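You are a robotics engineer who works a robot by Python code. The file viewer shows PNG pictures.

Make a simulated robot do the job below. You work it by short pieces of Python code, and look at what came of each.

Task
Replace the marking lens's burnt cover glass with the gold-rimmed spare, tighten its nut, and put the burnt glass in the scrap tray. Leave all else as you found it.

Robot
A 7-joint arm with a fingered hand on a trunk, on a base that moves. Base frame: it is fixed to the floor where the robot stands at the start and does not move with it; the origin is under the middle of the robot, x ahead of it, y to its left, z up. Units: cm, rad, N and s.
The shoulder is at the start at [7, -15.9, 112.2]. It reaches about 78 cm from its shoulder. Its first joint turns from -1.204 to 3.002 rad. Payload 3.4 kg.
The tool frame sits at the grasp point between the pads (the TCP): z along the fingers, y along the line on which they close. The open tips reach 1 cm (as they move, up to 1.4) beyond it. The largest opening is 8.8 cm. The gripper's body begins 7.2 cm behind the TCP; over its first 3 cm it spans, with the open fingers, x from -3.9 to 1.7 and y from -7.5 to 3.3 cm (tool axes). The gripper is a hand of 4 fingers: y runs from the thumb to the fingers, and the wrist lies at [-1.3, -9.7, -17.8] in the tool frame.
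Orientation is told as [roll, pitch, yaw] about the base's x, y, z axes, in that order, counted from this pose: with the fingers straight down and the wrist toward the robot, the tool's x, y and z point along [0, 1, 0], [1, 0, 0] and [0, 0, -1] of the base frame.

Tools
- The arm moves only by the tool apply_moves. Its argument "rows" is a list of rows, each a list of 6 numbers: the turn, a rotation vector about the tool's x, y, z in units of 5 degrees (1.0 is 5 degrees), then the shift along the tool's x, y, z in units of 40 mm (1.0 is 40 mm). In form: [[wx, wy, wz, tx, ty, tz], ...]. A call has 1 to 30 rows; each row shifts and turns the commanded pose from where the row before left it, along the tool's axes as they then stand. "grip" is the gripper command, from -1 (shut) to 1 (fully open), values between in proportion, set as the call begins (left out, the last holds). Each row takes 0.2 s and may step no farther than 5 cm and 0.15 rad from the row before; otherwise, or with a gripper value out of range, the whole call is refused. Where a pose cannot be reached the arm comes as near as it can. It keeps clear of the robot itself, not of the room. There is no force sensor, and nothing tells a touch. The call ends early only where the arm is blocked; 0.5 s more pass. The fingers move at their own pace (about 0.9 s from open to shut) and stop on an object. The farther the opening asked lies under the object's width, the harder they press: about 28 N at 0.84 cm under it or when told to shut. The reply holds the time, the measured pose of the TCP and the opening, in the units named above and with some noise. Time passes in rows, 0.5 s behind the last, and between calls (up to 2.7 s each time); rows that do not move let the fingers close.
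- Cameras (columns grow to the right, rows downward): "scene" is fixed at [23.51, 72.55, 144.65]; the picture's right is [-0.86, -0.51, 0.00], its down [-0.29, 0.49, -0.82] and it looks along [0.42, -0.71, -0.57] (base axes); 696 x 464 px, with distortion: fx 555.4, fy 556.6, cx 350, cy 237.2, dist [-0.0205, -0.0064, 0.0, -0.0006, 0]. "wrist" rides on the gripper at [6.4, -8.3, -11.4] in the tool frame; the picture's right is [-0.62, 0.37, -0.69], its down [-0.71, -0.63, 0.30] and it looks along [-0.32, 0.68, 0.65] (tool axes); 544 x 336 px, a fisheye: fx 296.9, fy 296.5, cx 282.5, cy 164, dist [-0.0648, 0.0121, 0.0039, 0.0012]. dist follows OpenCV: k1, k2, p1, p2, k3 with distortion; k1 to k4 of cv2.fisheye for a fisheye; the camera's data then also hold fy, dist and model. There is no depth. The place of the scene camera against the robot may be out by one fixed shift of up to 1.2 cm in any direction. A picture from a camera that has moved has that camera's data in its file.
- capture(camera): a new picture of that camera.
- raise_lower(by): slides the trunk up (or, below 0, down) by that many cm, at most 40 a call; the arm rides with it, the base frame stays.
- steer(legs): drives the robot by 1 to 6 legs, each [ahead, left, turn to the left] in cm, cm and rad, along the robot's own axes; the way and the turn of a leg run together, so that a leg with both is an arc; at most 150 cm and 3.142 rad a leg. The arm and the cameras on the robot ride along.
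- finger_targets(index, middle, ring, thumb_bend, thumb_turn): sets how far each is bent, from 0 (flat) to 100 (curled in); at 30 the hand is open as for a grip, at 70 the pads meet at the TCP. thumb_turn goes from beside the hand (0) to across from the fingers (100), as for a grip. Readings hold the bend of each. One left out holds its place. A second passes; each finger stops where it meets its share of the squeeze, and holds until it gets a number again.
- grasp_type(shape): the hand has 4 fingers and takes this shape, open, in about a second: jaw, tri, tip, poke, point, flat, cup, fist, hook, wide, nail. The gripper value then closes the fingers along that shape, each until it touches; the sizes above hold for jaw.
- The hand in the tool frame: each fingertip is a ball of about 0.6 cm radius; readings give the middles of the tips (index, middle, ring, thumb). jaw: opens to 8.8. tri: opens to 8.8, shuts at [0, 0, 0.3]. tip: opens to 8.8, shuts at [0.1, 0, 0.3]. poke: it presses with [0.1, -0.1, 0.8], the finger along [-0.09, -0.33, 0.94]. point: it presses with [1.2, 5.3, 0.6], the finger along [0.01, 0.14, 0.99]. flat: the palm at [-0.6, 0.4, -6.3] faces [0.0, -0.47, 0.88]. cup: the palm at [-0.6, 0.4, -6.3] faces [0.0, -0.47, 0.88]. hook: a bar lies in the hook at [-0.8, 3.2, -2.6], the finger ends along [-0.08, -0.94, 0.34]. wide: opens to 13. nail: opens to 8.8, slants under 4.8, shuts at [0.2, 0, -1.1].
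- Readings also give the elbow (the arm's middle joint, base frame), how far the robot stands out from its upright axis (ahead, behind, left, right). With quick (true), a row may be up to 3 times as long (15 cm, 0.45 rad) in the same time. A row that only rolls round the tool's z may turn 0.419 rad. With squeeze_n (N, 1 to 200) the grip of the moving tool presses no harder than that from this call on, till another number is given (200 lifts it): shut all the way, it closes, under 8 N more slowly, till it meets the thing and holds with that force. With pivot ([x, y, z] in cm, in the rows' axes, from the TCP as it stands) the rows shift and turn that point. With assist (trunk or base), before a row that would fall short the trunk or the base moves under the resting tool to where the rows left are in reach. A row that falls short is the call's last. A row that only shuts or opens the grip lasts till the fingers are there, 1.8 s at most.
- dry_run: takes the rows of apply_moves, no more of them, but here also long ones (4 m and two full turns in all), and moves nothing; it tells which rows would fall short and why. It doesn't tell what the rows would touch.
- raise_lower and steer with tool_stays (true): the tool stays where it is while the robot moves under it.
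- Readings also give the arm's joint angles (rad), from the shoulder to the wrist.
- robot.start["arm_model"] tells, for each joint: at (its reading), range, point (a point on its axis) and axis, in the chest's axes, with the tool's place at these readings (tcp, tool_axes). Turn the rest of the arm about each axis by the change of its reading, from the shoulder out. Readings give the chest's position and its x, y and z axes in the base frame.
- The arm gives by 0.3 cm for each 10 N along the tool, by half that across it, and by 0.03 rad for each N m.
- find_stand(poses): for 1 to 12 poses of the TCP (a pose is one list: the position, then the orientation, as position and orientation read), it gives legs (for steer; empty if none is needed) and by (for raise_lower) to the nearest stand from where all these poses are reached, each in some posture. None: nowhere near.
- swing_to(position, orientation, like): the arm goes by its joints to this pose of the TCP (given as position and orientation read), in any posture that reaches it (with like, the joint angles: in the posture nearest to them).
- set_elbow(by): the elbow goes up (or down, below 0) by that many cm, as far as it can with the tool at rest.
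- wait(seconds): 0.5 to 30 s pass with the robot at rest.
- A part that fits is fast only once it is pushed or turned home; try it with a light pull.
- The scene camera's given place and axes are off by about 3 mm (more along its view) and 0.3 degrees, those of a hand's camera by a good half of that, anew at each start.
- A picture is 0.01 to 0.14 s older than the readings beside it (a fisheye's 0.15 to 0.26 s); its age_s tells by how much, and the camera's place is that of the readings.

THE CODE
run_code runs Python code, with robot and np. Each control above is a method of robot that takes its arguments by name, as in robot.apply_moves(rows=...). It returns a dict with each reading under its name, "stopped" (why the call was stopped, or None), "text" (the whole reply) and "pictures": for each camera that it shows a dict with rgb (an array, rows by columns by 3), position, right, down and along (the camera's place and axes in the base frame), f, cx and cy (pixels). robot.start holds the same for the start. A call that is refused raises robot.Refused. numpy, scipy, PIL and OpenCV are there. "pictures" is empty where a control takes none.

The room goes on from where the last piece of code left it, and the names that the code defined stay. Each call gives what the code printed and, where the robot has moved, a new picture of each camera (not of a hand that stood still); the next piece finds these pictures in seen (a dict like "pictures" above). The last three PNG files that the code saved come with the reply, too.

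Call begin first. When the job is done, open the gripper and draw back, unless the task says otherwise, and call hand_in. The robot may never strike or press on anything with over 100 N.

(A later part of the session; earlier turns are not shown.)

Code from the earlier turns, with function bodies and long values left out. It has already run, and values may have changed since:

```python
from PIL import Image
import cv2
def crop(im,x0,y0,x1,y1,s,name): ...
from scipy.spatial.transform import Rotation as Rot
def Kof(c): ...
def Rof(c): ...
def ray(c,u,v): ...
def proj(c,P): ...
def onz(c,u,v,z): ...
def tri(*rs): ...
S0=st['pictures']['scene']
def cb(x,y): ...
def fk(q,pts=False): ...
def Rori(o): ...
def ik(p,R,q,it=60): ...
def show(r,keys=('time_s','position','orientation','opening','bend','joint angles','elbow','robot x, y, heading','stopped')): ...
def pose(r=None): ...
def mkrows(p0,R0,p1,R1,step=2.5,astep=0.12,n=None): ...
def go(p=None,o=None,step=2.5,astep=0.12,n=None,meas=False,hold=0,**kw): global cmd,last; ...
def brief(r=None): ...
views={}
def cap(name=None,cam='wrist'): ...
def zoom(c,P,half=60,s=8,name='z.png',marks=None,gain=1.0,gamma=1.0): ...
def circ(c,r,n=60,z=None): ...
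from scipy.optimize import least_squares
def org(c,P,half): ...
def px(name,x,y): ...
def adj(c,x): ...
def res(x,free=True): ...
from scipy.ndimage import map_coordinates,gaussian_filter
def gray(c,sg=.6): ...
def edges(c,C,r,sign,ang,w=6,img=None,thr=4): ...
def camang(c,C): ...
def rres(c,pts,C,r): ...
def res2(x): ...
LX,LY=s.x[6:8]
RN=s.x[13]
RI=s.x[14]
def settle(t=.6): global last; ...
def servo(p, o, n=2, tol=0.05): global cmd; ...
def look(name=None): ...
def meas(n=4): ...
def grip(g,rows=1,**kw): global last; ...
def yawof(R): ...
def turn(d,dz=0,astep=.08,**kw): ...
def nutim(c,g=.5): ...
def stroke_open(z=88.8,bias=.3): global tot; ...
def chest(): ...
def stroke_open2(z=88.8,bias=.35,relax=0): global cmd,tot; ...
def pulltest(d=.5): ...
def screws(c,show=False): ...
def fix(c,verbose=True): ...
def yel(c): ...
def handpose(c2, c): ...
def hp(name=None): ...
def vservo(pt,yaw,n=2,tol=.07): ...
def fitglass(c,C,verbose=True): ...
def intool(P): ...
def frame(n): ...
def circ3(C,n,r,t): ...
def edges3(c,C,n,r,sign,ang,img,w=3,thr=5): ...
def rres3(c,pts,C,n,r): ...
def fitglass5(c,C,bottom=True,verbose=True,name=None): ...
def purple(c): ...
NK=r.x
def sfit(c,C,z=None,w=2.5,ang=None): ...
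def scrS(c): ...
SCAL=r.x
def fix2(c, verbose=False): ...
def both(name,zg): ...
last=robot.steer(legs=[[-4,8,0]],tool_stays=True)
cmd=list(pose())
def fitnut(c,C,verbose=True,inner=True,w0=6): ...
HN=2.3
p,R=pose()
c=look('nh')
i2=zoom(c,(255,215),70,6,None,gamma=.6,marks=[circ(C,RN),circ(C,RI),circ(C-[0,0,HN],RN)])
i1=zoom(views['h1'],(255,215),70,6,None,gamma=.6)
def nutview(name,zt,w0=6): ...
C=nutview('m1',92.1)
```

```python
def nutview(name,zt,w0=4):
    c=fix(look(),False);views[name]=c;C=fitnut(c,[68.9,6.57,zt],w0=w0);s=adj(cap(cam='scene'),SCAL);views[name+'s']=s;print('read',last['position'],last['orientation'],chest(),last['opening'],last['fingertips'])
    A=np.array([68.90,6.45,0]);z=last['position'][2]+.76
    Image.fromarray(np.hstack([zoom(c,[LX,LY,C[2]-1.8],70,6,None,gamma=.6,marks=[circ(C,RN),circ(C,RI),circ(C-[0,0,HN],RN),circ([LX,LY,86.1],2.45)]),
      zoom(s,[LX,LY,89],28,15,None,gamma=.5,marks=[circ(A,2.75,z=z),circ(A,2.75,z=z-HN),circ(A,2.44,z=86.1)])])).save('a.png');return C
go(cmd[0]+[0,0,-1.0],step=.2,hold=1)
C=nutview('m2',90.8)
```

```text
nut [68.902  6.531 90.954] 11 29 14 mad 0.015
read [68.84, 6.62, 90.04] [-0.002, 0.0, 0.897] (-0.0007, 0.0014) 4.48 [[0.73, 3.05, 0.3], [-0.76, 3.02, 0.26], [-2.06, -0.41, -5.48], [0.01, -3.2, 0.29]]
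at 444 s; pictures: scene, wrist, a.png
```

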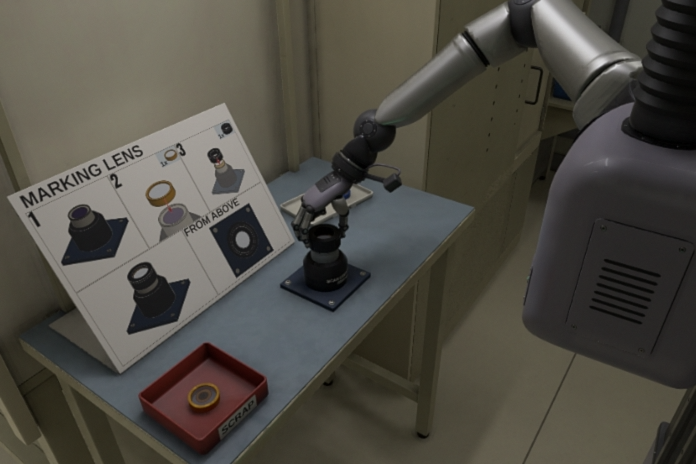

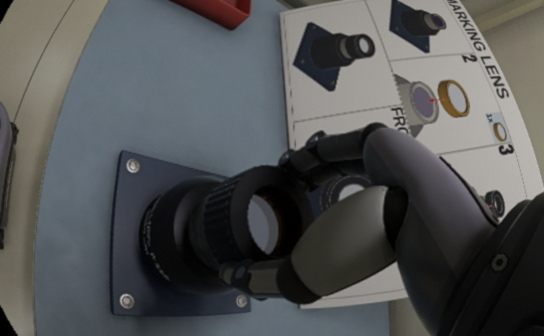

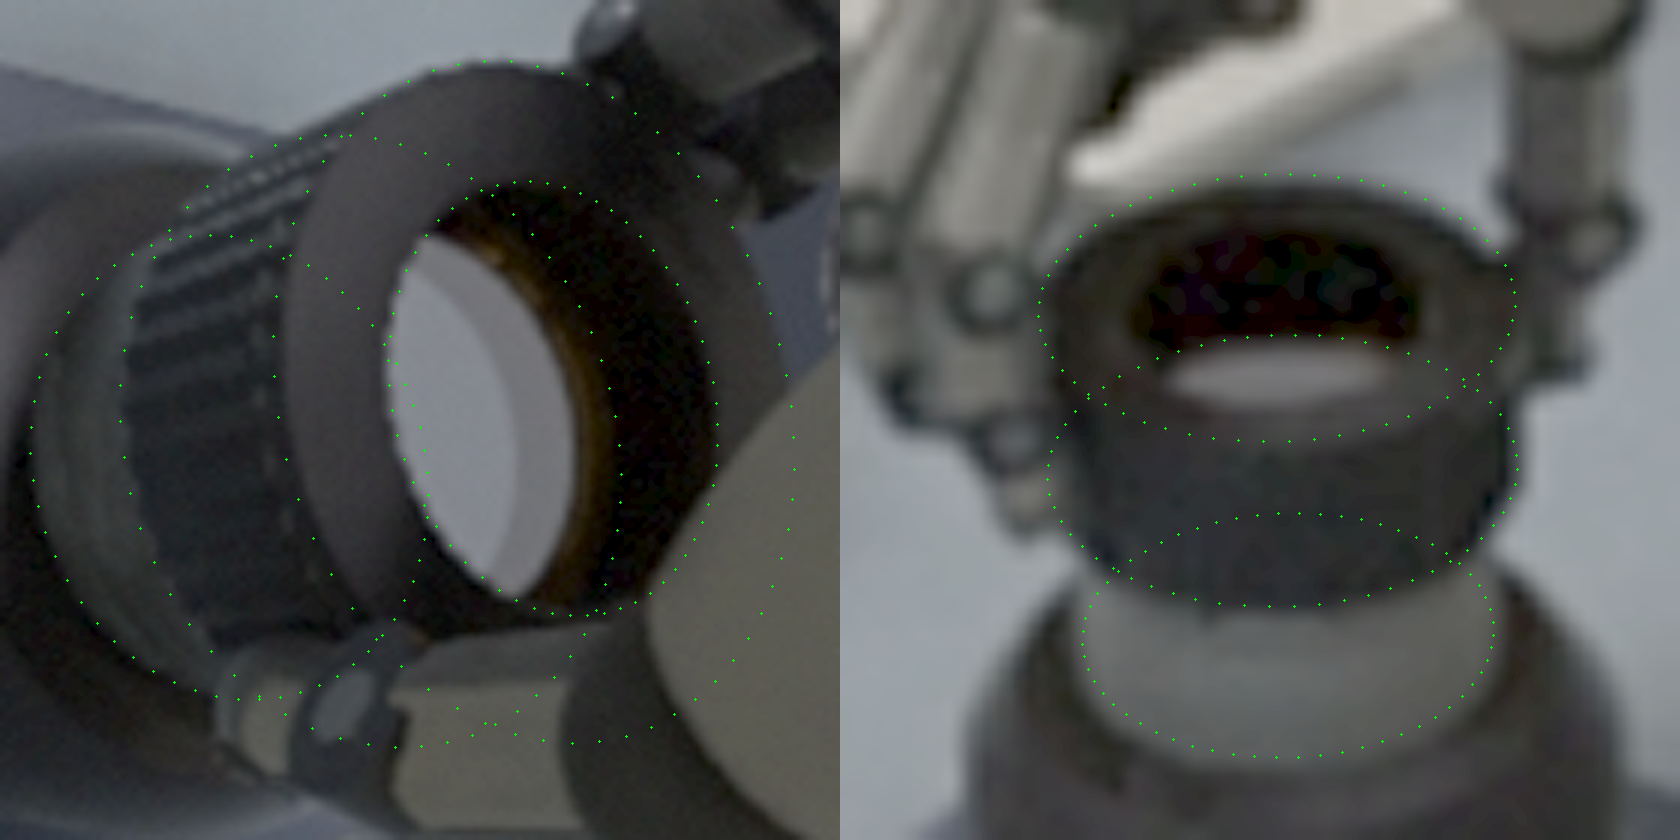

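```python
ss=[]
for i in range(5):
    go(cmd[0]+[0,0,-.25],n=2,hold=1);print(round(cmd[0][2],2),last['position'],last['orientation'],chest(),last['opening'],last['fingertips'][3])
    ss.append(zoom(adj(cap(cam='scene'),SCAL),[LX,LY,88.5],24,7,None,gamma=.5))
    if chest()[0]>-.0001:break
Image.fromarray(np.hstack(ss)).save('b.png')
C=nutview('m3',last['position'][2]+.8)
```

```text
89.76 [68.98, 6.65, 89.74] [-0.002, 0.0, 0.897] (-0.0006, 0.0012) 4.48 [0.12, -3.2, 0.31]
89.51 [69.01, 6.55, 89.46] [-0.002, 0.0, 0.897] (-0.0007, 0.0014) 4.48 [0.12, -3.2, 0.31]
89.26 [68.96, 6.54, 89.27] [-0.002, 0.0, 0.897] (-0.0008, 0.0016) 4.48 [-0.03, -3.25, 0.19]
89.01 [68.95, 6.54, 89.25] [-0.001, -0.001, 0.896] (-0.0004, 0.0014) 4.47 [-0.03, -3.25, 0.19]
88.76 [69.01, 6.61, 89.06] [-0.003, -0.003, 0.896] (0.0005, 0.001) 4.47 [-0.03, -3.25, 0.19]
nut [68.814  6.539 90.184] 12 30 6 mad 0.013
read [69.01, 6.62, 89.05] [-0.003, -0.003, 0.896] (0.0005, 0.0011) 4.47 [[0.73, 3.05, 0.3], [-0.76, 3.02, 0.26], [-2.06, -0.41, -5.48], [-0.03, -3.25, 0.19]]
at 450 s; pictures: scene, wrist, b.png, a.png
```

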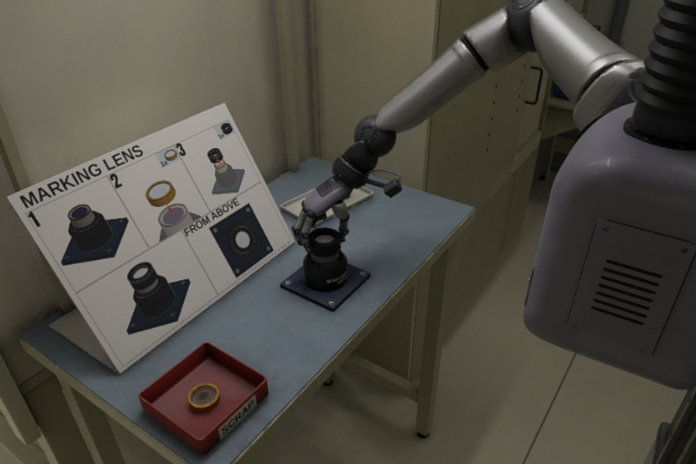

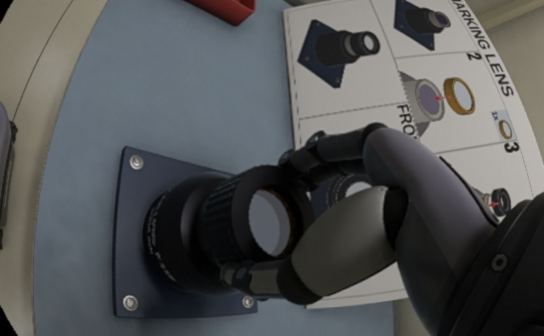

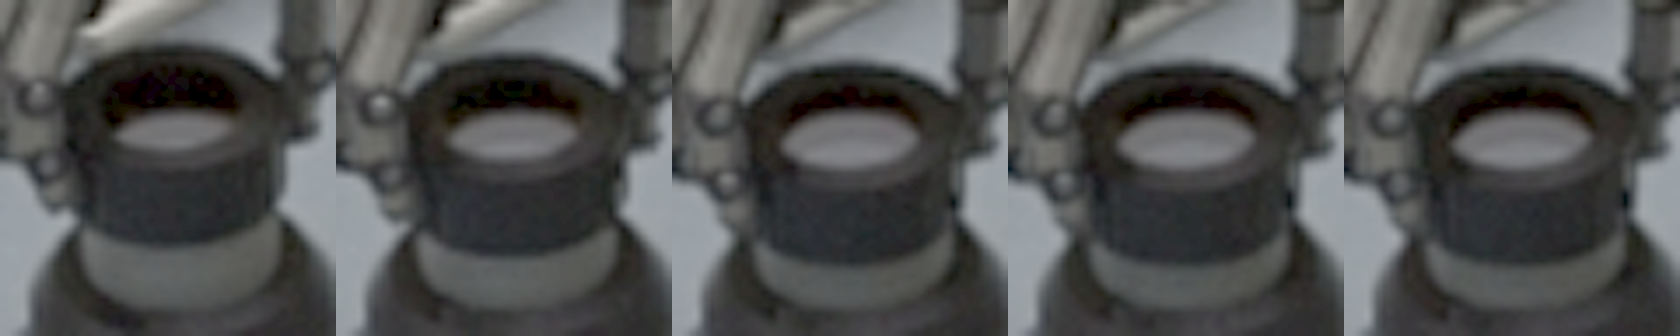

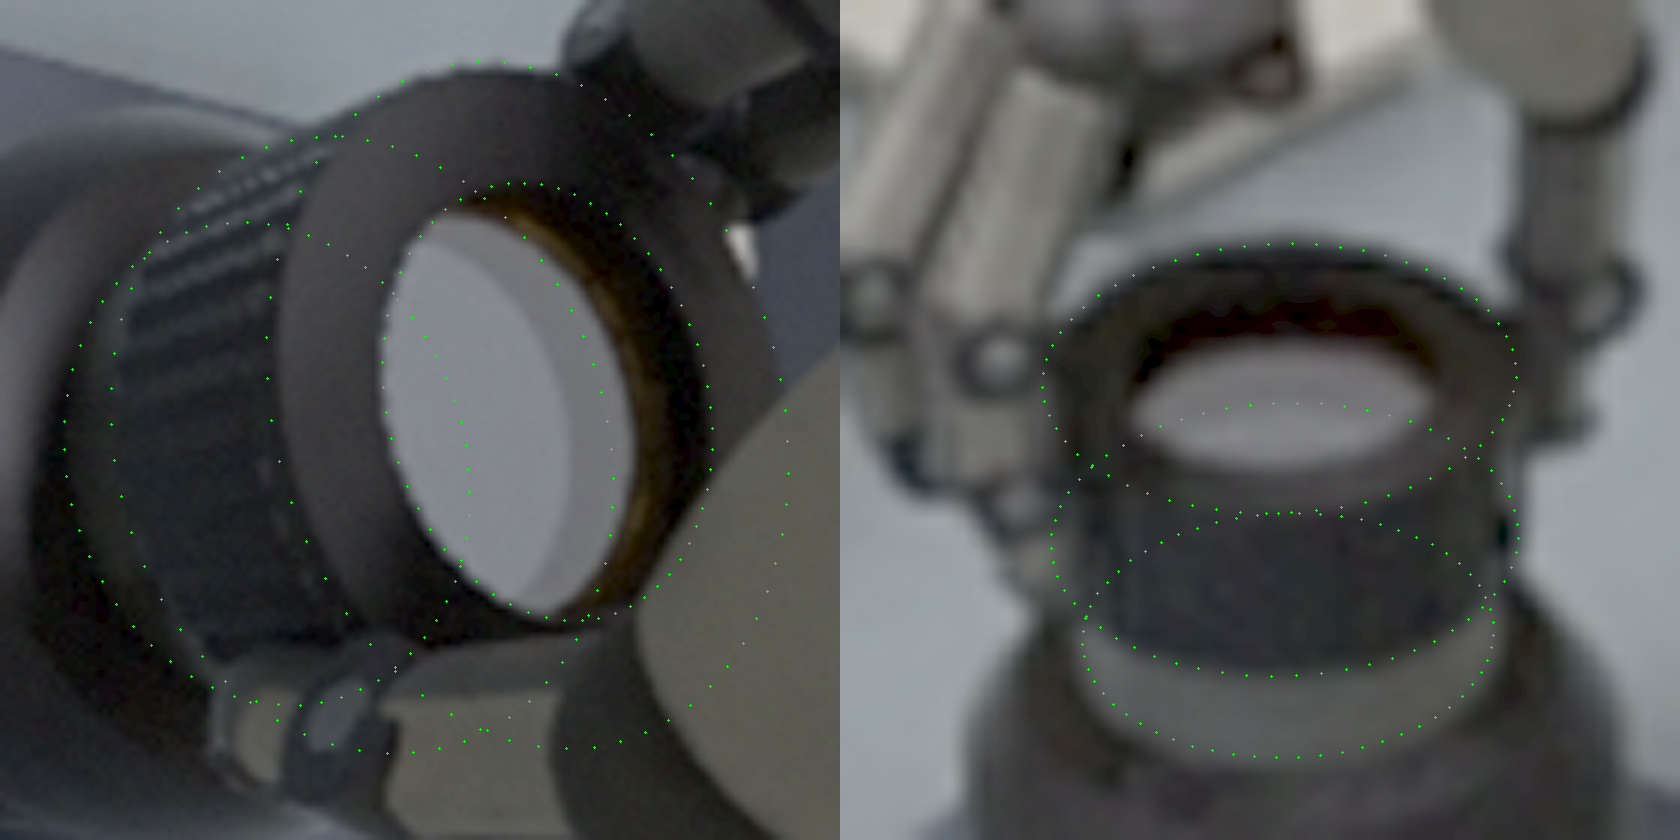

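```python
def turnabout(d,off=(0,0),dz=0,astep=.08,**kw):
    global cmd,last
    n=int(np.ceil(abs(d)/astep));p,R=cmd;A=p+R@np.array([off[0],off[1],0]);rows=[]
    for i in range(n):
        Rz=Rot.from_rotvec([0,0,d/n]).as_matrix();p2=A+Rz@(p-A)+[0,0,dz/n];A=A+[0,0,dz/n];R2=Rz@R
        rows+=mkrows(p,R,p2,R2,n=1);p,R=p2,R2
    for i in range(0,len(rows),30):
        last=robot.apply_moves(rows=rows[i:i+30],**kw)
        if last['stopped']: print('STOPPED',last['stopped']);cmd=list(pose());return
    cmd=[p,R]
    print('cmd yaw %.3f'%yawof(cmd[1]),cmd[0],'meas',last['position'],last['orientation'],last['opening'],[f[0] for f in last['fingertips']],chest())
go(cmd[0]+[0,0,.15])
turnabout(-.85,off=(.08,-.14),dz=-.02,astep=.06);ton=.85
c=look();brief()
d=pulltest(.45)
go(cmd[0]-[0,0,.45]);brief();print(chest())
```

```text
cmd yaw 0.050 [68.977  6.402 88.887] meas [68.91, 6.57, 89.12] [0.006, -0.002, 0.049] 4.48 [0.73, -0.76, -2.06, -0.02] (-0.0004, 0.0009)
t 454.0 p [68.91, 6.56, 89.13] o [0.006, -0.002, 0.047] open 4.51 bend [48.0, 48.0, 100.0, 53.0, 99.0] q [2.241, 0.25, 0.035, 1.967, 0.035, 0.367, -0.314] 
pull 89.12 89.21 (-0.0004, 0.0011) (-0.0012, 0.0012)
t 456.7 p [69.05, 6.45, 89.1] o [0.006, -0.002, 0.046] open 4.45 bend [48.0, 49.0, 100.0, 54.0, 99.0] q [2.239, 0.251, 0.035, 1.965, 0.031, 0.367, -0.314] 
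(-0.0001, 0.0009)
at 457 s; pictures: scene, wrist, b.png
```

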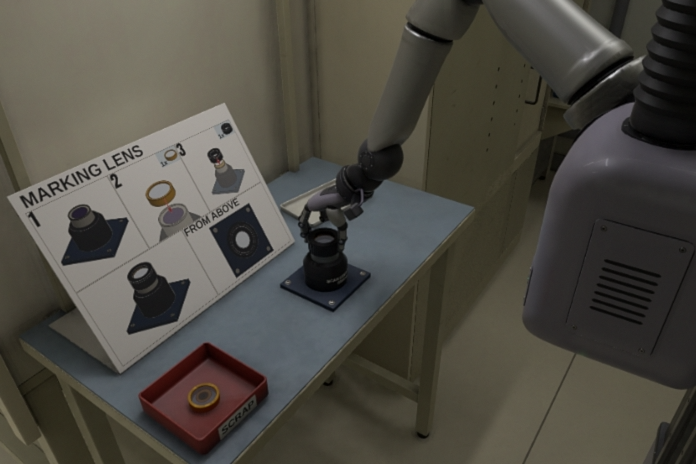

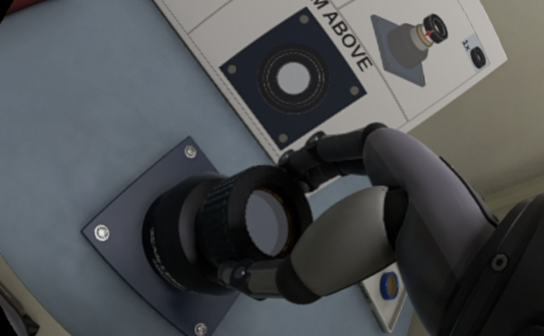

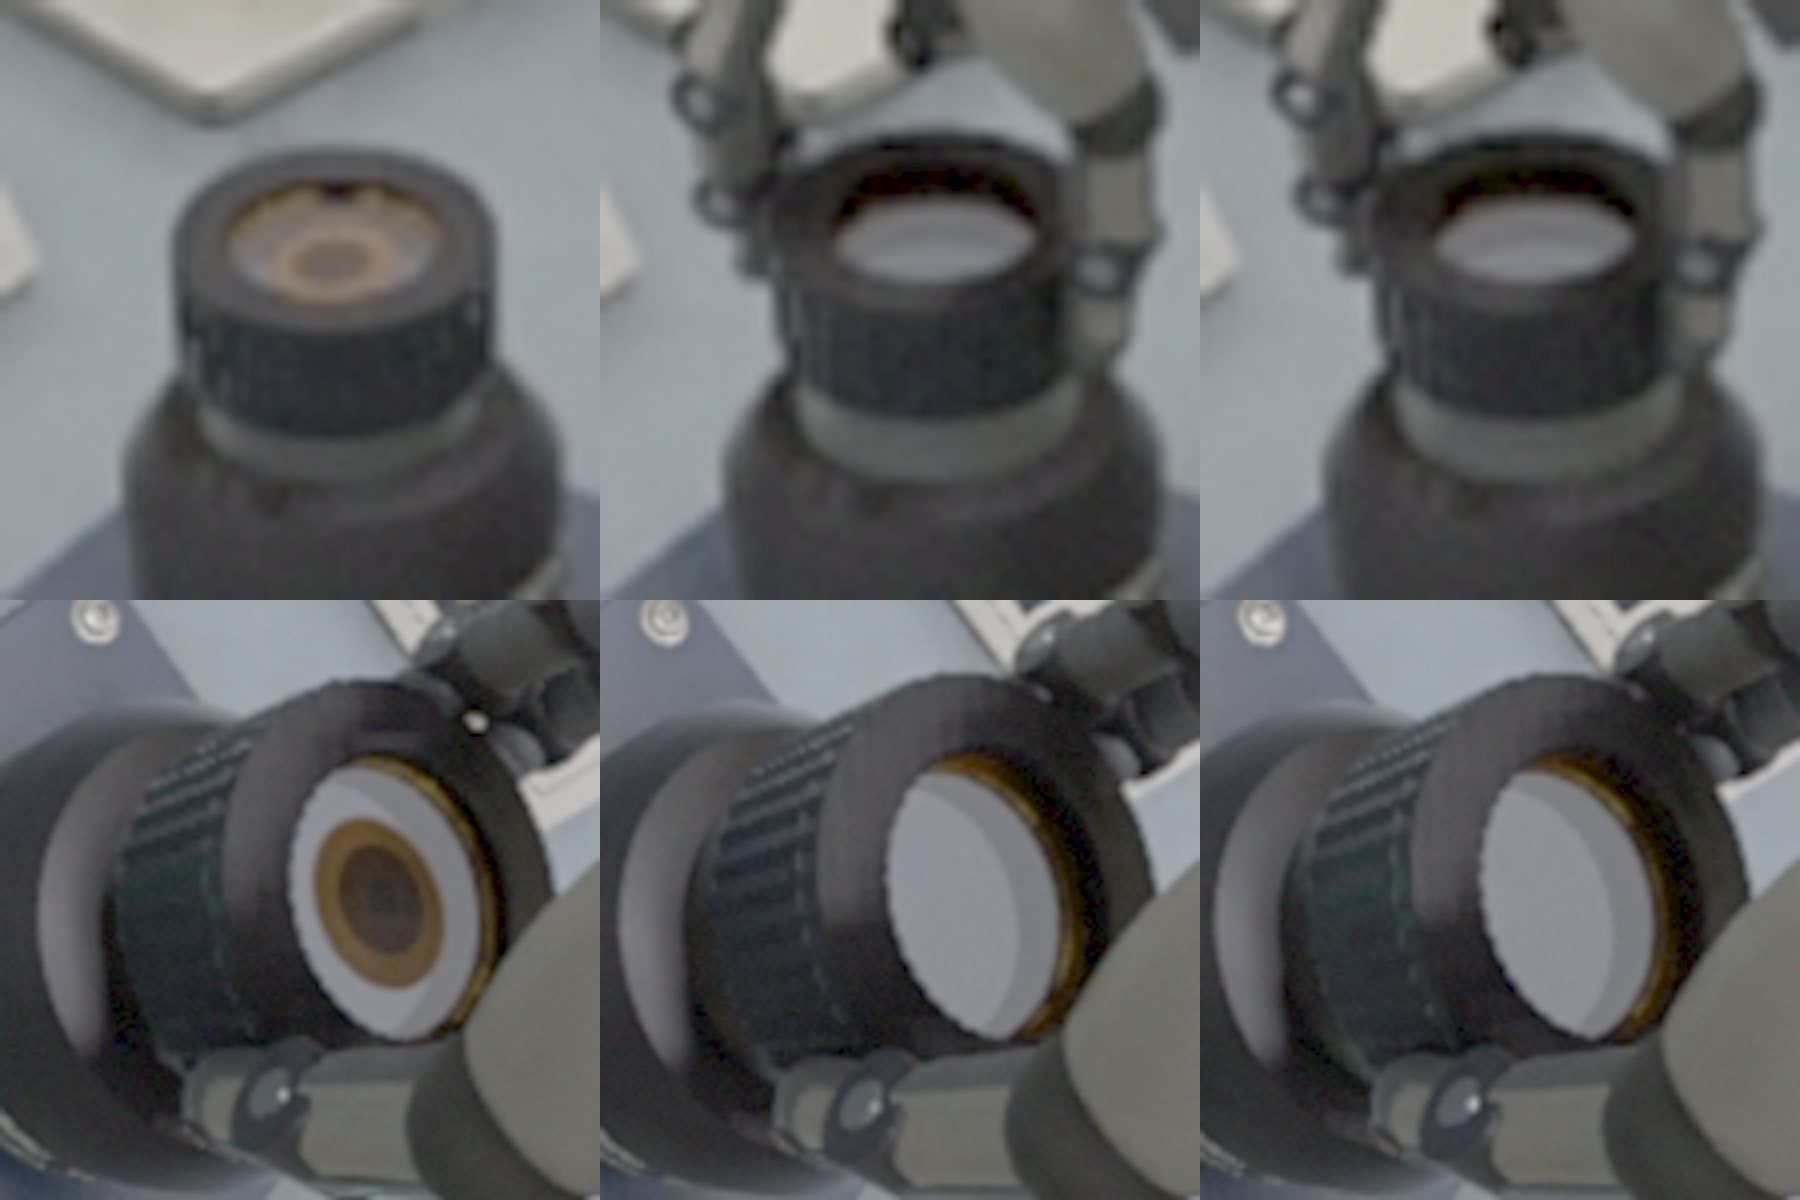

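```python
def regrip(yaw,z,sq=200):
    global cmd
    grip(0.9,rows=4)
    cmd=[pose()[0],Rori([0,0,last['orientation'][2]])]
    go([LX,LY,z],yaw,astep=.12,hold=1)
    p,R=pose();e=np.array([LX,LY,z])-p
    if np.linalg.norm(e)>.15 or np.abs(last['orientation'][:2]).max()>.008: go(cmd[0]+e*.8,Rot.from_rotvec(.8*Rot.from_matrix(Rori([0,0,yaw])@R.T).as_rotvec()).as_matrix()@cmd[1],hold=1)
    brief()
    grip(0.55);grip(-1,rows=4,squeeze_n=sq)
def stroke_close(z):
    global ton
    regrip(2.8,z)
    a=nutim(look())
    for k in range(2):
        turnabout(-1.35,dz=-.03,astep=.09);ton+=1.35
    b=nutim(look());print('== total on %.2f'%ton)
    return np.vstack([a,b])[::2,::2]
ims=[stroke_close(88.9-.04*k) for k in range(4)]
Image.fromarray(np.hstack(ims)).save('a.png')
s1=cap(cam='scene')
Image.fromarray(np.hstack([zoom(s,[LX,LY,88],30,10,None,gamma=.5) for s in (S0,s1)])).save('b.png')
```

```text
grip 0.9 open 7.95 [32.0, 32.0, 95.0, 35.0, 98.0] [[0.72, 4.74, 0.36], [-0.82, 4.64, 0.45], [-2.12, -0.6, -4.64], [0.05, -4.88, 0.11]] [69.01, 6.44, 89.09] [0.005, 0.002, 0.048] 
t 468.1 p [68.95, 6.63, 88.71] o [0.0, 0.001, 2.802] open 7.95 bend [32.0, 32.0, 95.0, 35.0, 98.0] q [1.588, 0.424, 0.944, 0.827, -0.742, -1.674, -2.564] 
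grip 0.55 open 6.72 [39.0, 39.0, 95.0, 40.0, 99.0] [[0.74, 3.99, 0.41], [-0.76, 4.02, 0.34], [-2.11, -0.55, -4.54], [-0.06, -4.08, 0.18]] [68.95, 6.62, 88.72] [0.002, 0.003, 2.802] 
grip -1 open 4.31 [46.0, 47.0, 99.0, 55.0, 100.0] [[0.65, 3.2, 0.31], [-0.69, 3.17, 0.27], [-2.1, -0.62, -5.16], [0.04, -2.99, 0.36]] [69.0, 6.61, 88.71] [0.002, 0.003, 2.802] 
cmd yaw 1.449 [68.909  6.47  88.934] meas [68.9, 6.58, 88.71] [0.008, -0.001, 1.457] 4.18 [0.71, -0.73, -2.27, -0.11] (-0.001, 0.0021)
cmd yaw 0.099 [68.909  6.47  88.904] meas [68.9, 6.6, 88.7] [0.009, 0.0, 0.108] 4.17 [0.71, -0.73, -2.27, -0.11] (-0.0003, 0.0011)
== total on 3.55
grip 0.9 open 7.87 [32.0, 32.0, 95.0, 35.0, 98.0] [[0.75, 4.69, 0.34], [-0.68, 4.79, 0.36], [-2.09, -0.56, -4.8], [-0.02, -4.84, 0.19]] [68.94, 6.6, 88.76] [0.011, 0.0, 0.11] 
t 487.2 p [69.02, 6.57, 88.78] o [0.005, 0.003, 2.802] open 7.87 bend [32.0, 32.0, 95.0, 35.0, 98.0] q [1.569, 0.428, 0.991, 0.819, -0.784, -1.689, -2.553] 
grip 0.55 open 6.9 [39.0, 38.0, 95.0, 39.0, 98.0] [[0.67, 4.03, 0.42], [-0.72, 4.07, 0.41], [-2.09, -0.56, -4.8], [-0.02, -3.95, 0.34]] [69.01, 6.57, 88.78] [0.006, 0.003, 2.802] 
grip -1 open 4.31 [46.0, 47.0, 100.0, 54.0, 100.0] [[0.77, 3.2, 0.35], [-0.77, 3.09, 0.28], [-2.13, -0.63, -5.18], [-0.01, -3.03, 0.26]] [68.99, 6.54, 88.77] [0.005, 0.003, 2.804] 
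cmd yaw 1.456 [68.885  6.59  88.974] meas [68.85, 6.47, 88.89] [0.01, 0.003, 1.451] 4.21 [0.72, -0.77, -2.04, -0.08] (-0.0006, 0.002)
cmd yaw 0.106 [68.885  6.59  88.944] meas [68.8, 6.52, 88.86] [0.016, 0.01, 0.103] 4.17 [0.72, -0.79, -2.04, -0.03] (-0.0006, 0.001)
== total on 6.25
grip 0.9 open 8.08 [32.0, 32.0, 95.0, 35.0, 98.0] [[0.83, 4.7, 0.27], [-0.74, 4.77, 0.36], [-2.18, -0.57, -4.74], [0.1, -4.89, 0.18]] [68.84, 6.51, 88.89] [0.017, 0.009, 0.102] 
t 506.6 p [68.79, 6.56, 88.79] o [-0.002, -0.001, 2.804] open 8.08 bend [32.0, 32.0, 95.0, 35.0, 98.0] q [1.587, 0.445, 0.993, 0.848, -0.778, -1.693, -2.545] 
grip 0.55 open 7.0 [39.0, 40.0, 95.0, 38.0, 98.0] [[0.72, 4.01, 0.43], [-0.74, 3.9, 0.27], [-2.09, -0.65, -4.63], [-0.09, -3.97, 0.29]] [68.78, 6.56, 88.81] [-0.004, -0.001, 2.804] 
grip -1 open 4.35 [48.0, 48.0, 99.0, 49.0, 99.0] [[0.73, 2.94, 0.42], [-0.74, 2.99, 0.33], [-2.08, -0.64, -5.07], [0.13, -3.21, 0.34]] [68.81, 6.53, 88.8] [-0.002, -0.001, 2.804] 
cmd yaw 1.449 [68.765  6.614 88.638] meas [68.73, 6.62, 88.77] [0.022, 0.0, 1.447] 4.19 [0.83, -0.74, -2.0, -0.07] (-0.0008, 0.0014)
cmd yaw 0.099 [68.765  6.614 88.608] meas [69.03, 6.43, 88.76] [0.021, 0.019, 0.102] 4.07 [0.79, -0.65, -2.1, 0.13] (-0.0016, 0.0011)
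== total on 8.95
grip 0.9 open 7.99 [31.0, 32.0, 95.0, 36.0, 98.0] [[0.72, 4.78, 0.25], [-0.69, 4.72, 0.32], [-2.05, -0.41, -4.72], [0.09, -4.83, 0.18]] [68.78, 6.6, 88.79] [0.022, 0.026, 0.102] 
t 526.6 p [68.65, 6.5, 88.72] o [-0.005, -0.007, 2.808] open 7.99 bend [31.0, 32.0, 95.0, 36.0, 98.0] q [1.555, 0.45, 1.049, 0.836, -0.826, -1.709, -2.538] 
grip 0.55 open 6.73 [39.0, 39.0, 95.0, 40.0, 98.0] [[0.64, 3.85, 0.27], [-0.8, 3.95, 0.37], [-2.05, -0.41, -4.72], [0.03, -4.04, 0.28]] [68.69, 6.5, 88.72] [-0.005, -0.007, 2.805] 
grip -1 open 4.34 [49.0, 49.0, 99.0, 51.0, 99.0] [[0.74, 2.78, 0.29], [-0.74, 2.9, 0.35], [-2.14, -0.52, -5.22], [0.15, -3.31, 0.2]] [68.7, 6.48, 88.72] [-0.004, -0.005, 2.805] 
cmd yaw 1.453 [68.805  6.462 88.814] meas [68.86, 6.73, 88.83] [0.034, 0.009, 1.46] 4.08 [0.86, -0.81, -2.22, 0.15] (-0.0009, 0.0012)
cmd yaw 0.103 [68.805  6.462 88.784] meas [68.97, 6.66, 88.88] [0.032, 0.037, 0.103] 4.05 [0.7, -0.77, -2.22, 0.15] (-0.0015, 0.0001)
== total on 11.65
at 538 s; pictures: scene, wrist, a.png, b.png
```

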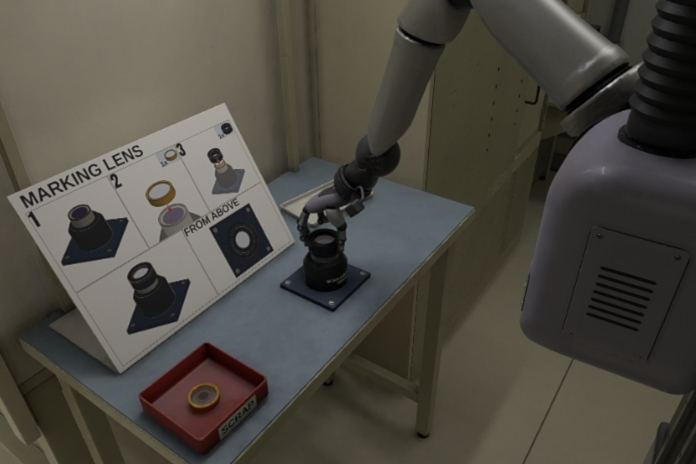

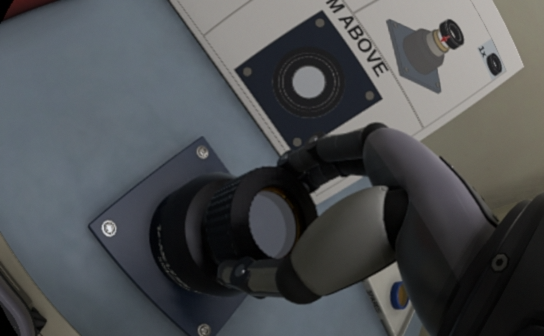

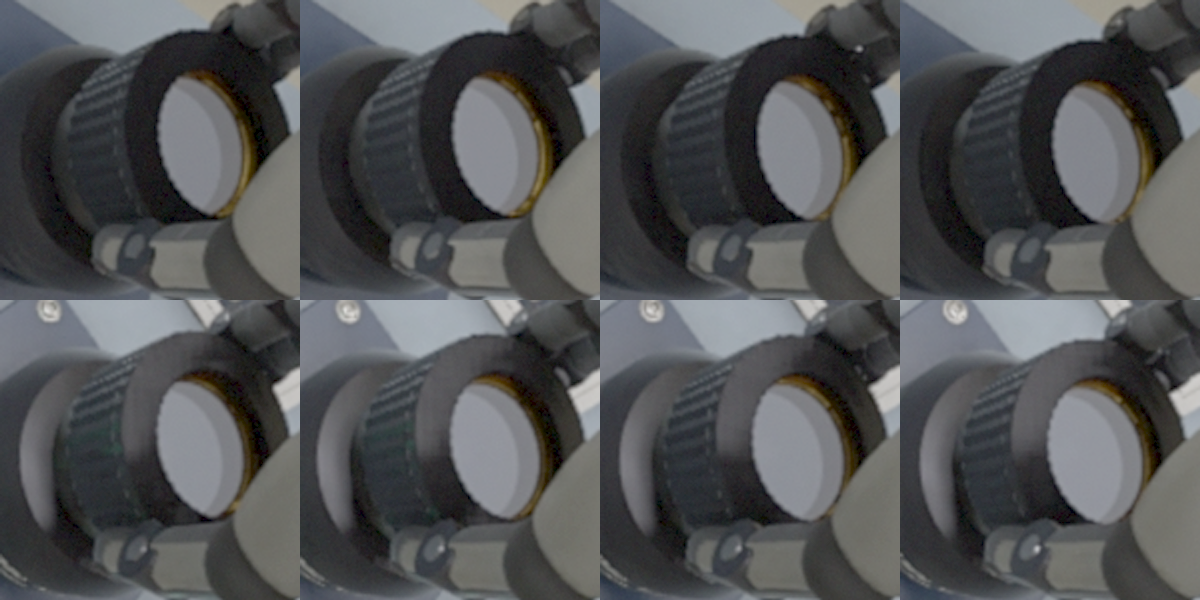

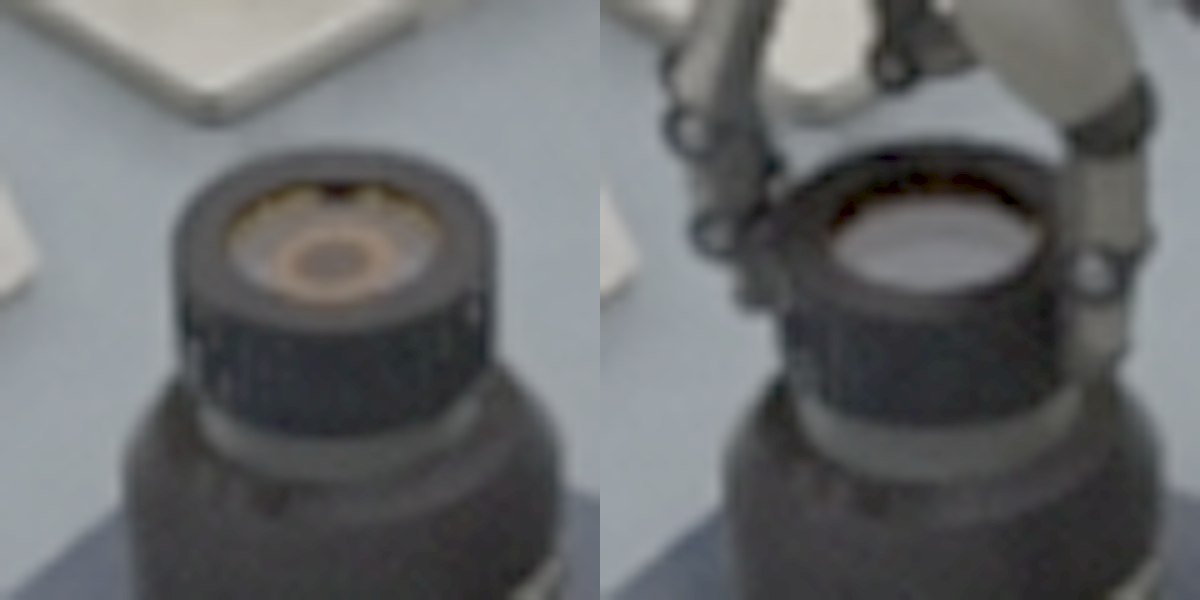

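```python
def regrip(yaw,z,sq=200):
    global cmd
    grip(0.9,rows=4)
    cmd=list(pose())
    go([LX,LY,z],yaw,astep=.12,hold=1)
    p,R=pose();e=np.array([LX,LY,z])-p
    if np.linalg.norm(e)>.15 or np.abs(last['orientation'][:2]).max()>.008:
        cmd=[p,R];go([LX,LY,z],yaw,hold=1)
    brief()
    grip(0.55);grip(-1,rows=4,squeeze_n=sq)
ims=[stroke_close(88.7-.04*k) for k in range(3)]
Image.fromarray(np.hstack(ims)).save('a.png')
s1=cap(cam='scene')
Image.fromarray(np.hstack([zoom(s,[LX,LY,88],30,10,None,gamma=.5) for s in (S0,s1)])).save('b.png')
```

```text
grip 0.9 open 7.97 [32.0, 32.0, 95.0, 35.0, 98.0] [[0.68, 4.77, 0.29], [-0.69, 4.84, 0.27], [-2.05, -0.56, -4.64], [-0.01, -4.76, 0.19]] [68.78, 6.41, 88.93] [0.029, 0.056, 0.102] 
t 545.7 p [68.96, 6.44, 88.76] o [0.0, 0.003, 2.799] open 7.97 bend [32.0, 32.0, 95.0, 35.0, 98.0] q [1.585, 0.452, 1.023, 0.848, -0.803, -1.707, -2.531] 
grip 0.55 open 6.95 [39.0, 39.0, 95.0, 39.0, 98.0] [[0.69, 3.97, 0.43], [-0.69, 4.04, 0.22], [-2.05, -0.56, -4.64], [0.04, -4.14, 0.3]] [68.96, 6.44, 88.76] [0.0, 0.003, 2.797] 
grip -1 open 4.27 [47.0, 47.0, 100.0, 57.0, 100.0] [[0.71, 3.06, 0.32], [-0.75, 3.11, 0.31], [-2.13, -0.64, -5.22], [-0.09, -3.05, 0.16]] [68.97, 6.44, 88.74] [0.0, 0.003, 2.799] 
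cmd yaw 1.450 [68.874  6.59  88.67 ] meas [68.92, 6.43, 88.73] [0.003, 0.002, 1.456] 4.18 [0.72, -0.6, -2.09, -0.09] (-0.0008, 0.0015)
cmd yaw 0.100 [68.874  6.59  88.64 ] meas [68.83, 6.46, 88.57] [-0.001, 0.0, 0.105] 4.2 [0.82, -0.69, -2.09, -0.01] (-0.0002, 0.0008)
== total on 14.35
grip 0.9 open 8.53 [33.0, 32.0, 95.0, 33.0, 97.0] [[0.69, 4.55, 0.43], [-0.7, 4.79, 0.34], [-2.09, -0.57, -4.71], [-0.03, -4.89, 0.13]] [69.03, 6.35, 88.62] [-0.001, 0.0, 0.107] 
t 565.7 p [68.79, 6.58, 88.63] o [0.004, 0.004, 2.8] open 8.53 bend [33.0, 32.0, 95.0, 33.0, 97.0] q [1.618, 0.463, 1.0, 0.887, -0.785, -1.703, -2.519] 
grip 0.55 open 6.91 [39.0, 39.0, 95.0, 39.0, 99.0] [[0.74, 4.05, 0.32], [-0.79, 3.98, 0.26], [-2.12, -0.68, -4.62], [0.05, -4.01, 0.34]] [68.79, 6.58, 88.62] [0.004, 0.004, 2.8] 
grip -1 open 4.21 [48.0, 48.0, 99.0, 55.0, 100.0] [[0.83, 2.87, 0.23], [-0.69, 3.05, 0.29], [-2.09, -0.55, -5.15], [0.02, -3.15, 0.32]] [68.87, 6.58, 88.73] [0.002, 0.004, 2.8] 
cmd yaw 1.450 [68.874  6.59  88.63 ] meas [68.89, 6.51, 88.63] [0.001, 0.003, 1.454] 4.21 [0.78, -0.69, -2.05, 0.02] (-0.0017, 0.001)
cmd yaw 0.100 [68.874  6.59  88.6  ] meas [68.86, 6.49, 88.6] [-0.003, -0.004, 0.102] 4.17 [0.7, -0.76, -2.05, 0.0] (-0.0014, 0.0007)
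== total on 17.05
grip 0.9 open 7.86 [33.0, 32.0, 95.0, 35.0, 98.0] [[0.67, 4.67, 0.22], [-0.7, 4.81, 0.29], [-2.11, -0.62, -4.75], [-0.02, -4.96, 0.11]] [68.61, 6.51, 88.62] [-0.007, 0.003, 0.101] 
t 585.8 p [68.97, 6.62, 88.49] o [-0.003, -0.003, 2.797] open 7.86 bend [33.0, 32.0, 95.0, 35.0, 98.0] q [1.616, 0.459, 0.993, 0.876, -0.77, -1.702, -2.524] 
grip 0.55 open 6.74 [40.0, 39.0, 95.0, 39.0, 98.0] [[0.74, 3.93, 0.33], [-0.83, 4.09, 0.17], [-2.11, -0.62, -4.75], [0.02, -4.05, 0.29]] [68.97, 6.62, 88.49] [-0.003, -0.001, 2.797] 
grip -1 open 4.2 [48.0, 49.0, 99.0, 55.0, 100.0] [[0.82, 3.05, 0.31], [-0.82, 3.03, 0.33], [-2.08, -0.63, -5.25], [0.0, -3.19, 0.37]] [68.98, 6.64, 88.48] [0.0, 0.0, 2.801] 
cmd yaw 1.450 [68.874  6.59  88.59 ] meas [69.0, 6.58, 88.51] [0.002, 0.0, 1.454] 4.14 [0.73, -0.82, -2.16, 0.0] (-0.0021, 0.0015)
cmd yaw 0.100 [68.874  6.59  88.56 ] meas [69.06, 6.46, 88.54] [0.0, -0.005, 0.097] 4.07 [0.73, -0.82, -2.16, 0.0] (-0.002, 0.0018)
== total on 19.75
at 597 s; pictures: scene, wrist, a.png, b.png
```

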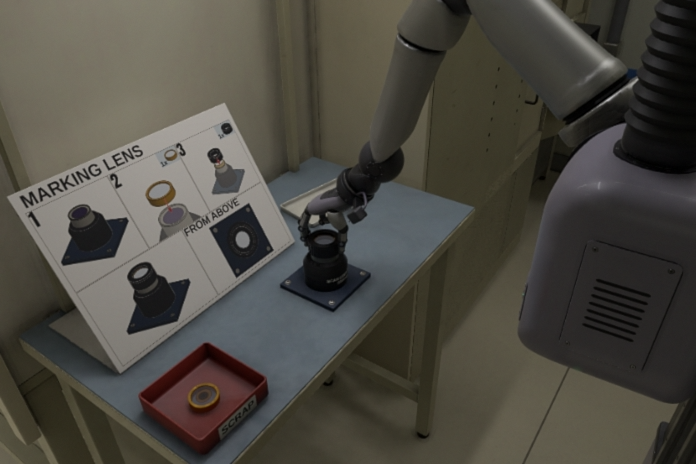

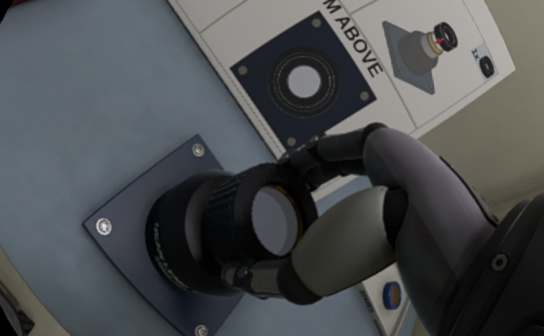

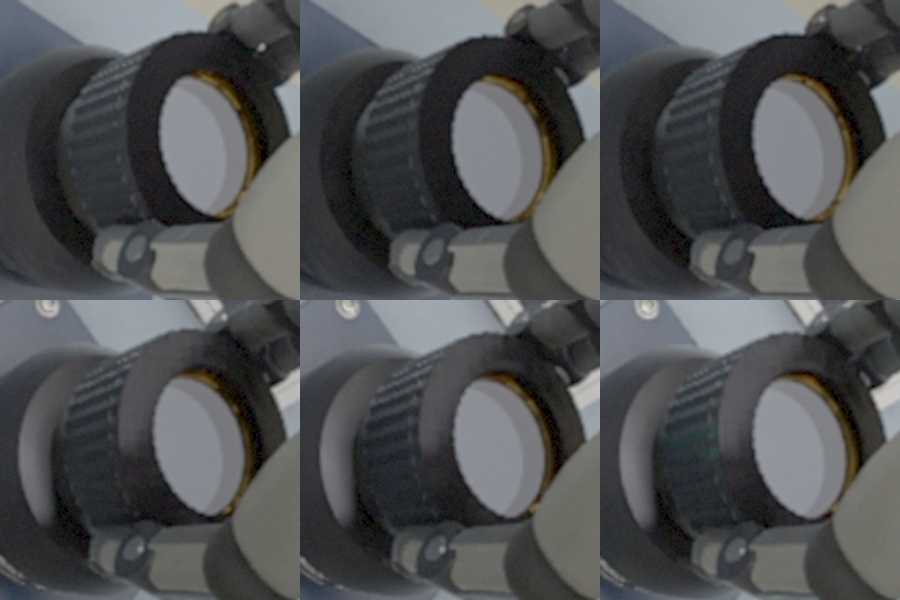

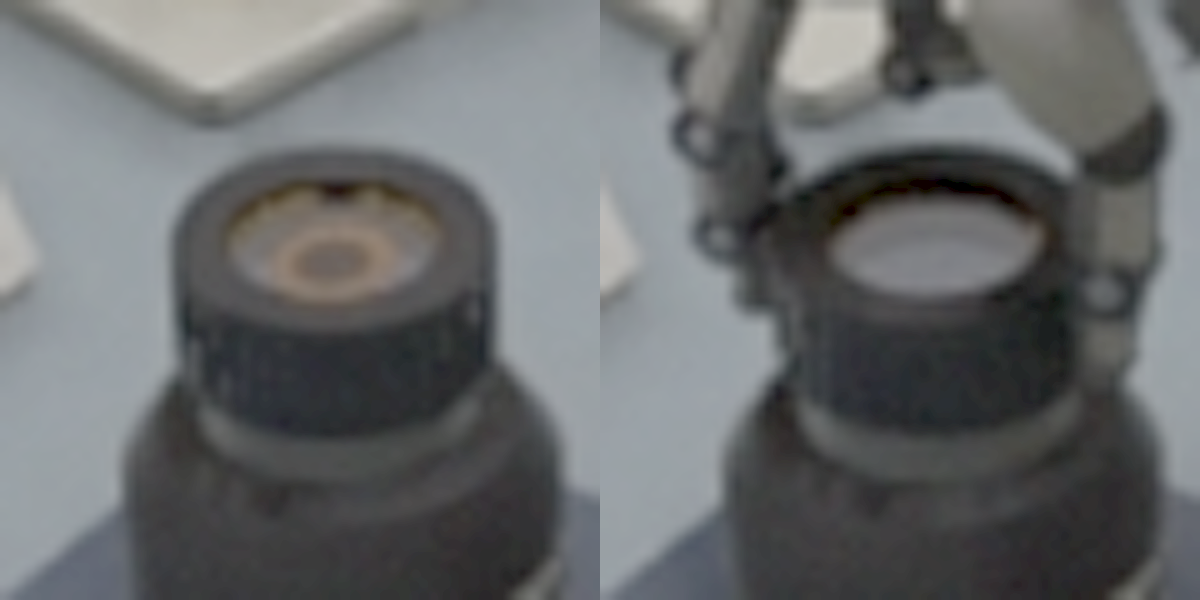

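```python
def knurl(c):
    # strip of the nut's side, unrolled in the hand's frame
    p,R=pose();ang=np.radians(np.linspace(-75,25,300));g=c['rgb'].astype(float).mean(2);rows=[]
    for z in np.linspace(-.5,1.2,18):
        P=p+(R@np.c_[2.85*np.cos(ang),2.85*np.sin(ang),np.full(300,z)].T).T;q=proj(c,P);rows.append(map_coordinates(g,[q[:,1],q[:,0]],order=1))
    a=np.array(rows);a=a-gaussian_filter(a,(0,20));return a
def strips(L,name):
    im=np.vstack([np.vstack([np.clip(128+a/a.std()*45,0,255),np.zeros((2,300))]) for a in L]).astype(np.uint8)
    Image.fromarray(cv2.resize(im,None,fx=3,fy=3,interpolation=cv2.INTER_LINEAR)).save(name)
regrip(2.8,88.6)
L=[knurl(look())]
for k in range(9):
    turnabout(-.3,dz=-.005,astep=.075);ton+=.3;L.append(knurl(look()));print('   on %.2f'%ton,last['orientation'][2],last['fingertips'][3])
    if last['fingertips'][3][0]<-.28 or last['orientation'][2]-yawof(cmd[1])>.02:print('resisting');break
strips(L,'a.png')
```

```text
grip 0.9 open 8.48 [32.0, 32.0, 95.0, 31.0, 97.0] [[0.75, 4.62, 0.3], [-0.69, 4.87, 0.31], [-2.14, -0.58, -4.65], [0.0, -4.9, 0.24]] [68.84, 6.67, 88.57] [0.0, -0.003, 0.102] 
t 604.3 p [68.83, 6.55, 88.54] o [-0.003, -0.004, 2.803] open 8.48 bend [32.0, 32.0, 95.0, 31.0, 97.0] q [1.607, 0.464, 1.028, 0.874, -0.796, -1.723, -2.517] 
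grip 0.55 open 6.95 [36.0, 42.0, 96.0, 40.0, 99.0] [[0.64, 4.09, 0.53], [-0.83, 3.75, 0.39], [-2.14, -0.58, -4.65], [-0.03, -3.44, 0.33]] [68.87, 6.5, 88.53] [-0.002, -0.004, 2.801] 
grip -1 open 4.94 [45.0, 48.0, 100.0, 53.0, 99.0] [[0.71, 3.22, 0.49], [-0.78, 3.12, 0.29], [-2.07, -0.58, -5.32], [0.05, -3.05, 0.32]] [69.01, 6.78, 88.5] [-0.005, -0.002, 2.799] 
cmd yaw 2.500 [68.874  6.59  88.595] meas [68.98, 6.71, 88.57] [0.001, -0.003, 2.503] 4.93 [0.71, -0.66, -2.08, -0.13] (-0.0016, 0.0013)
   on 20.05 2.501 [0.04, -3.04, 0.32]
cmd yaw 2.200 [68.874  6.59  88.59 ] meas [68.99, 6.68, 88.57] [0.001, -0.001, 2.204] 4.93 [0.71, -0.66, -2.08, -0.17] (-0.0019, 0.0012)
   on 20.35 2.203 [0.02, -3.09, 0.26]
cmd yaw 1.900 [68.874  6.59  88.585] meas [69.03, 6.68, 88.58] [0.0, 0.002, 1.903] 4.9 [0.63, -0.97, -2.08, 0.15] (-0.0017, 0.0016)
   on 20.65 1.901 [-0.04, -3.01, 0.26]
cmd yaw 1.600 [68.874  6.59  88.58 ] meas [68.94, 6.57, 88.58] [-0.002, 0.001, 1.601] 4.85 [0.68, -0.97, -2.08, 0.01] (-0.0013, 0.0016)
   on 20.95 1.6 [0.01, -3.08, 0.37]
cmd yaw 1.300 [68.874  6.59  88.575] meas [68.91, 6.57, 88.57] [-0.003, -0.001, 1.299] 4.85 [0.68, -0.97, -2.08, -0.19] (-0.0013, 0.002)
   on 21.25 1.299 [-0.19, -3.13, 0.26]
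cmd yaw 1.000 [68.874  6.59  88.57 ] meas [68.93, 6.53, 88.56] [-0.005, -0.002, 0.997] 4.74 [0.55, -0.62, -2.08, -0.29] (-0.0014, 0.0019)
   on 21.55 0.996 [-0.13, -3.19, 0.25]
cmd yaw 0.700 [68.874  6.59  88.565] meas [68.9, 6.34, 88.62] [-0.003, -0.001, 0.7] 4.74 [0.55, -0.62, -2.08, 0.03] (-0.0015, 0.0022)
   on 21.85 0.698 [0.03, -3.03, 0.34]
cmd yaw 0.400 [68.874  6.59  88.56 ] meas [68.79, 6.31, 88.53] [0.0, -0.001, 0.401] 4.74 [0.55, -0.62, -2.08, 0.01] (-0.0016, 0.0024)
   on 22.15 0.4 [0.01, -2.98, 0.26]
cmd yaw 0.100 [68.874  6.59  88.555] meas [68.74, 6.41, 88.51] [0.002, -0.002, 0.101] 4.72 [0.53, -0.93, -2.08, 0.01] (-0.0008, 0.0015)
   on 22.45 0.099 [0.01, -2.98, 0.26]
at 626 s; pictures: scene, wrist, a.png
```

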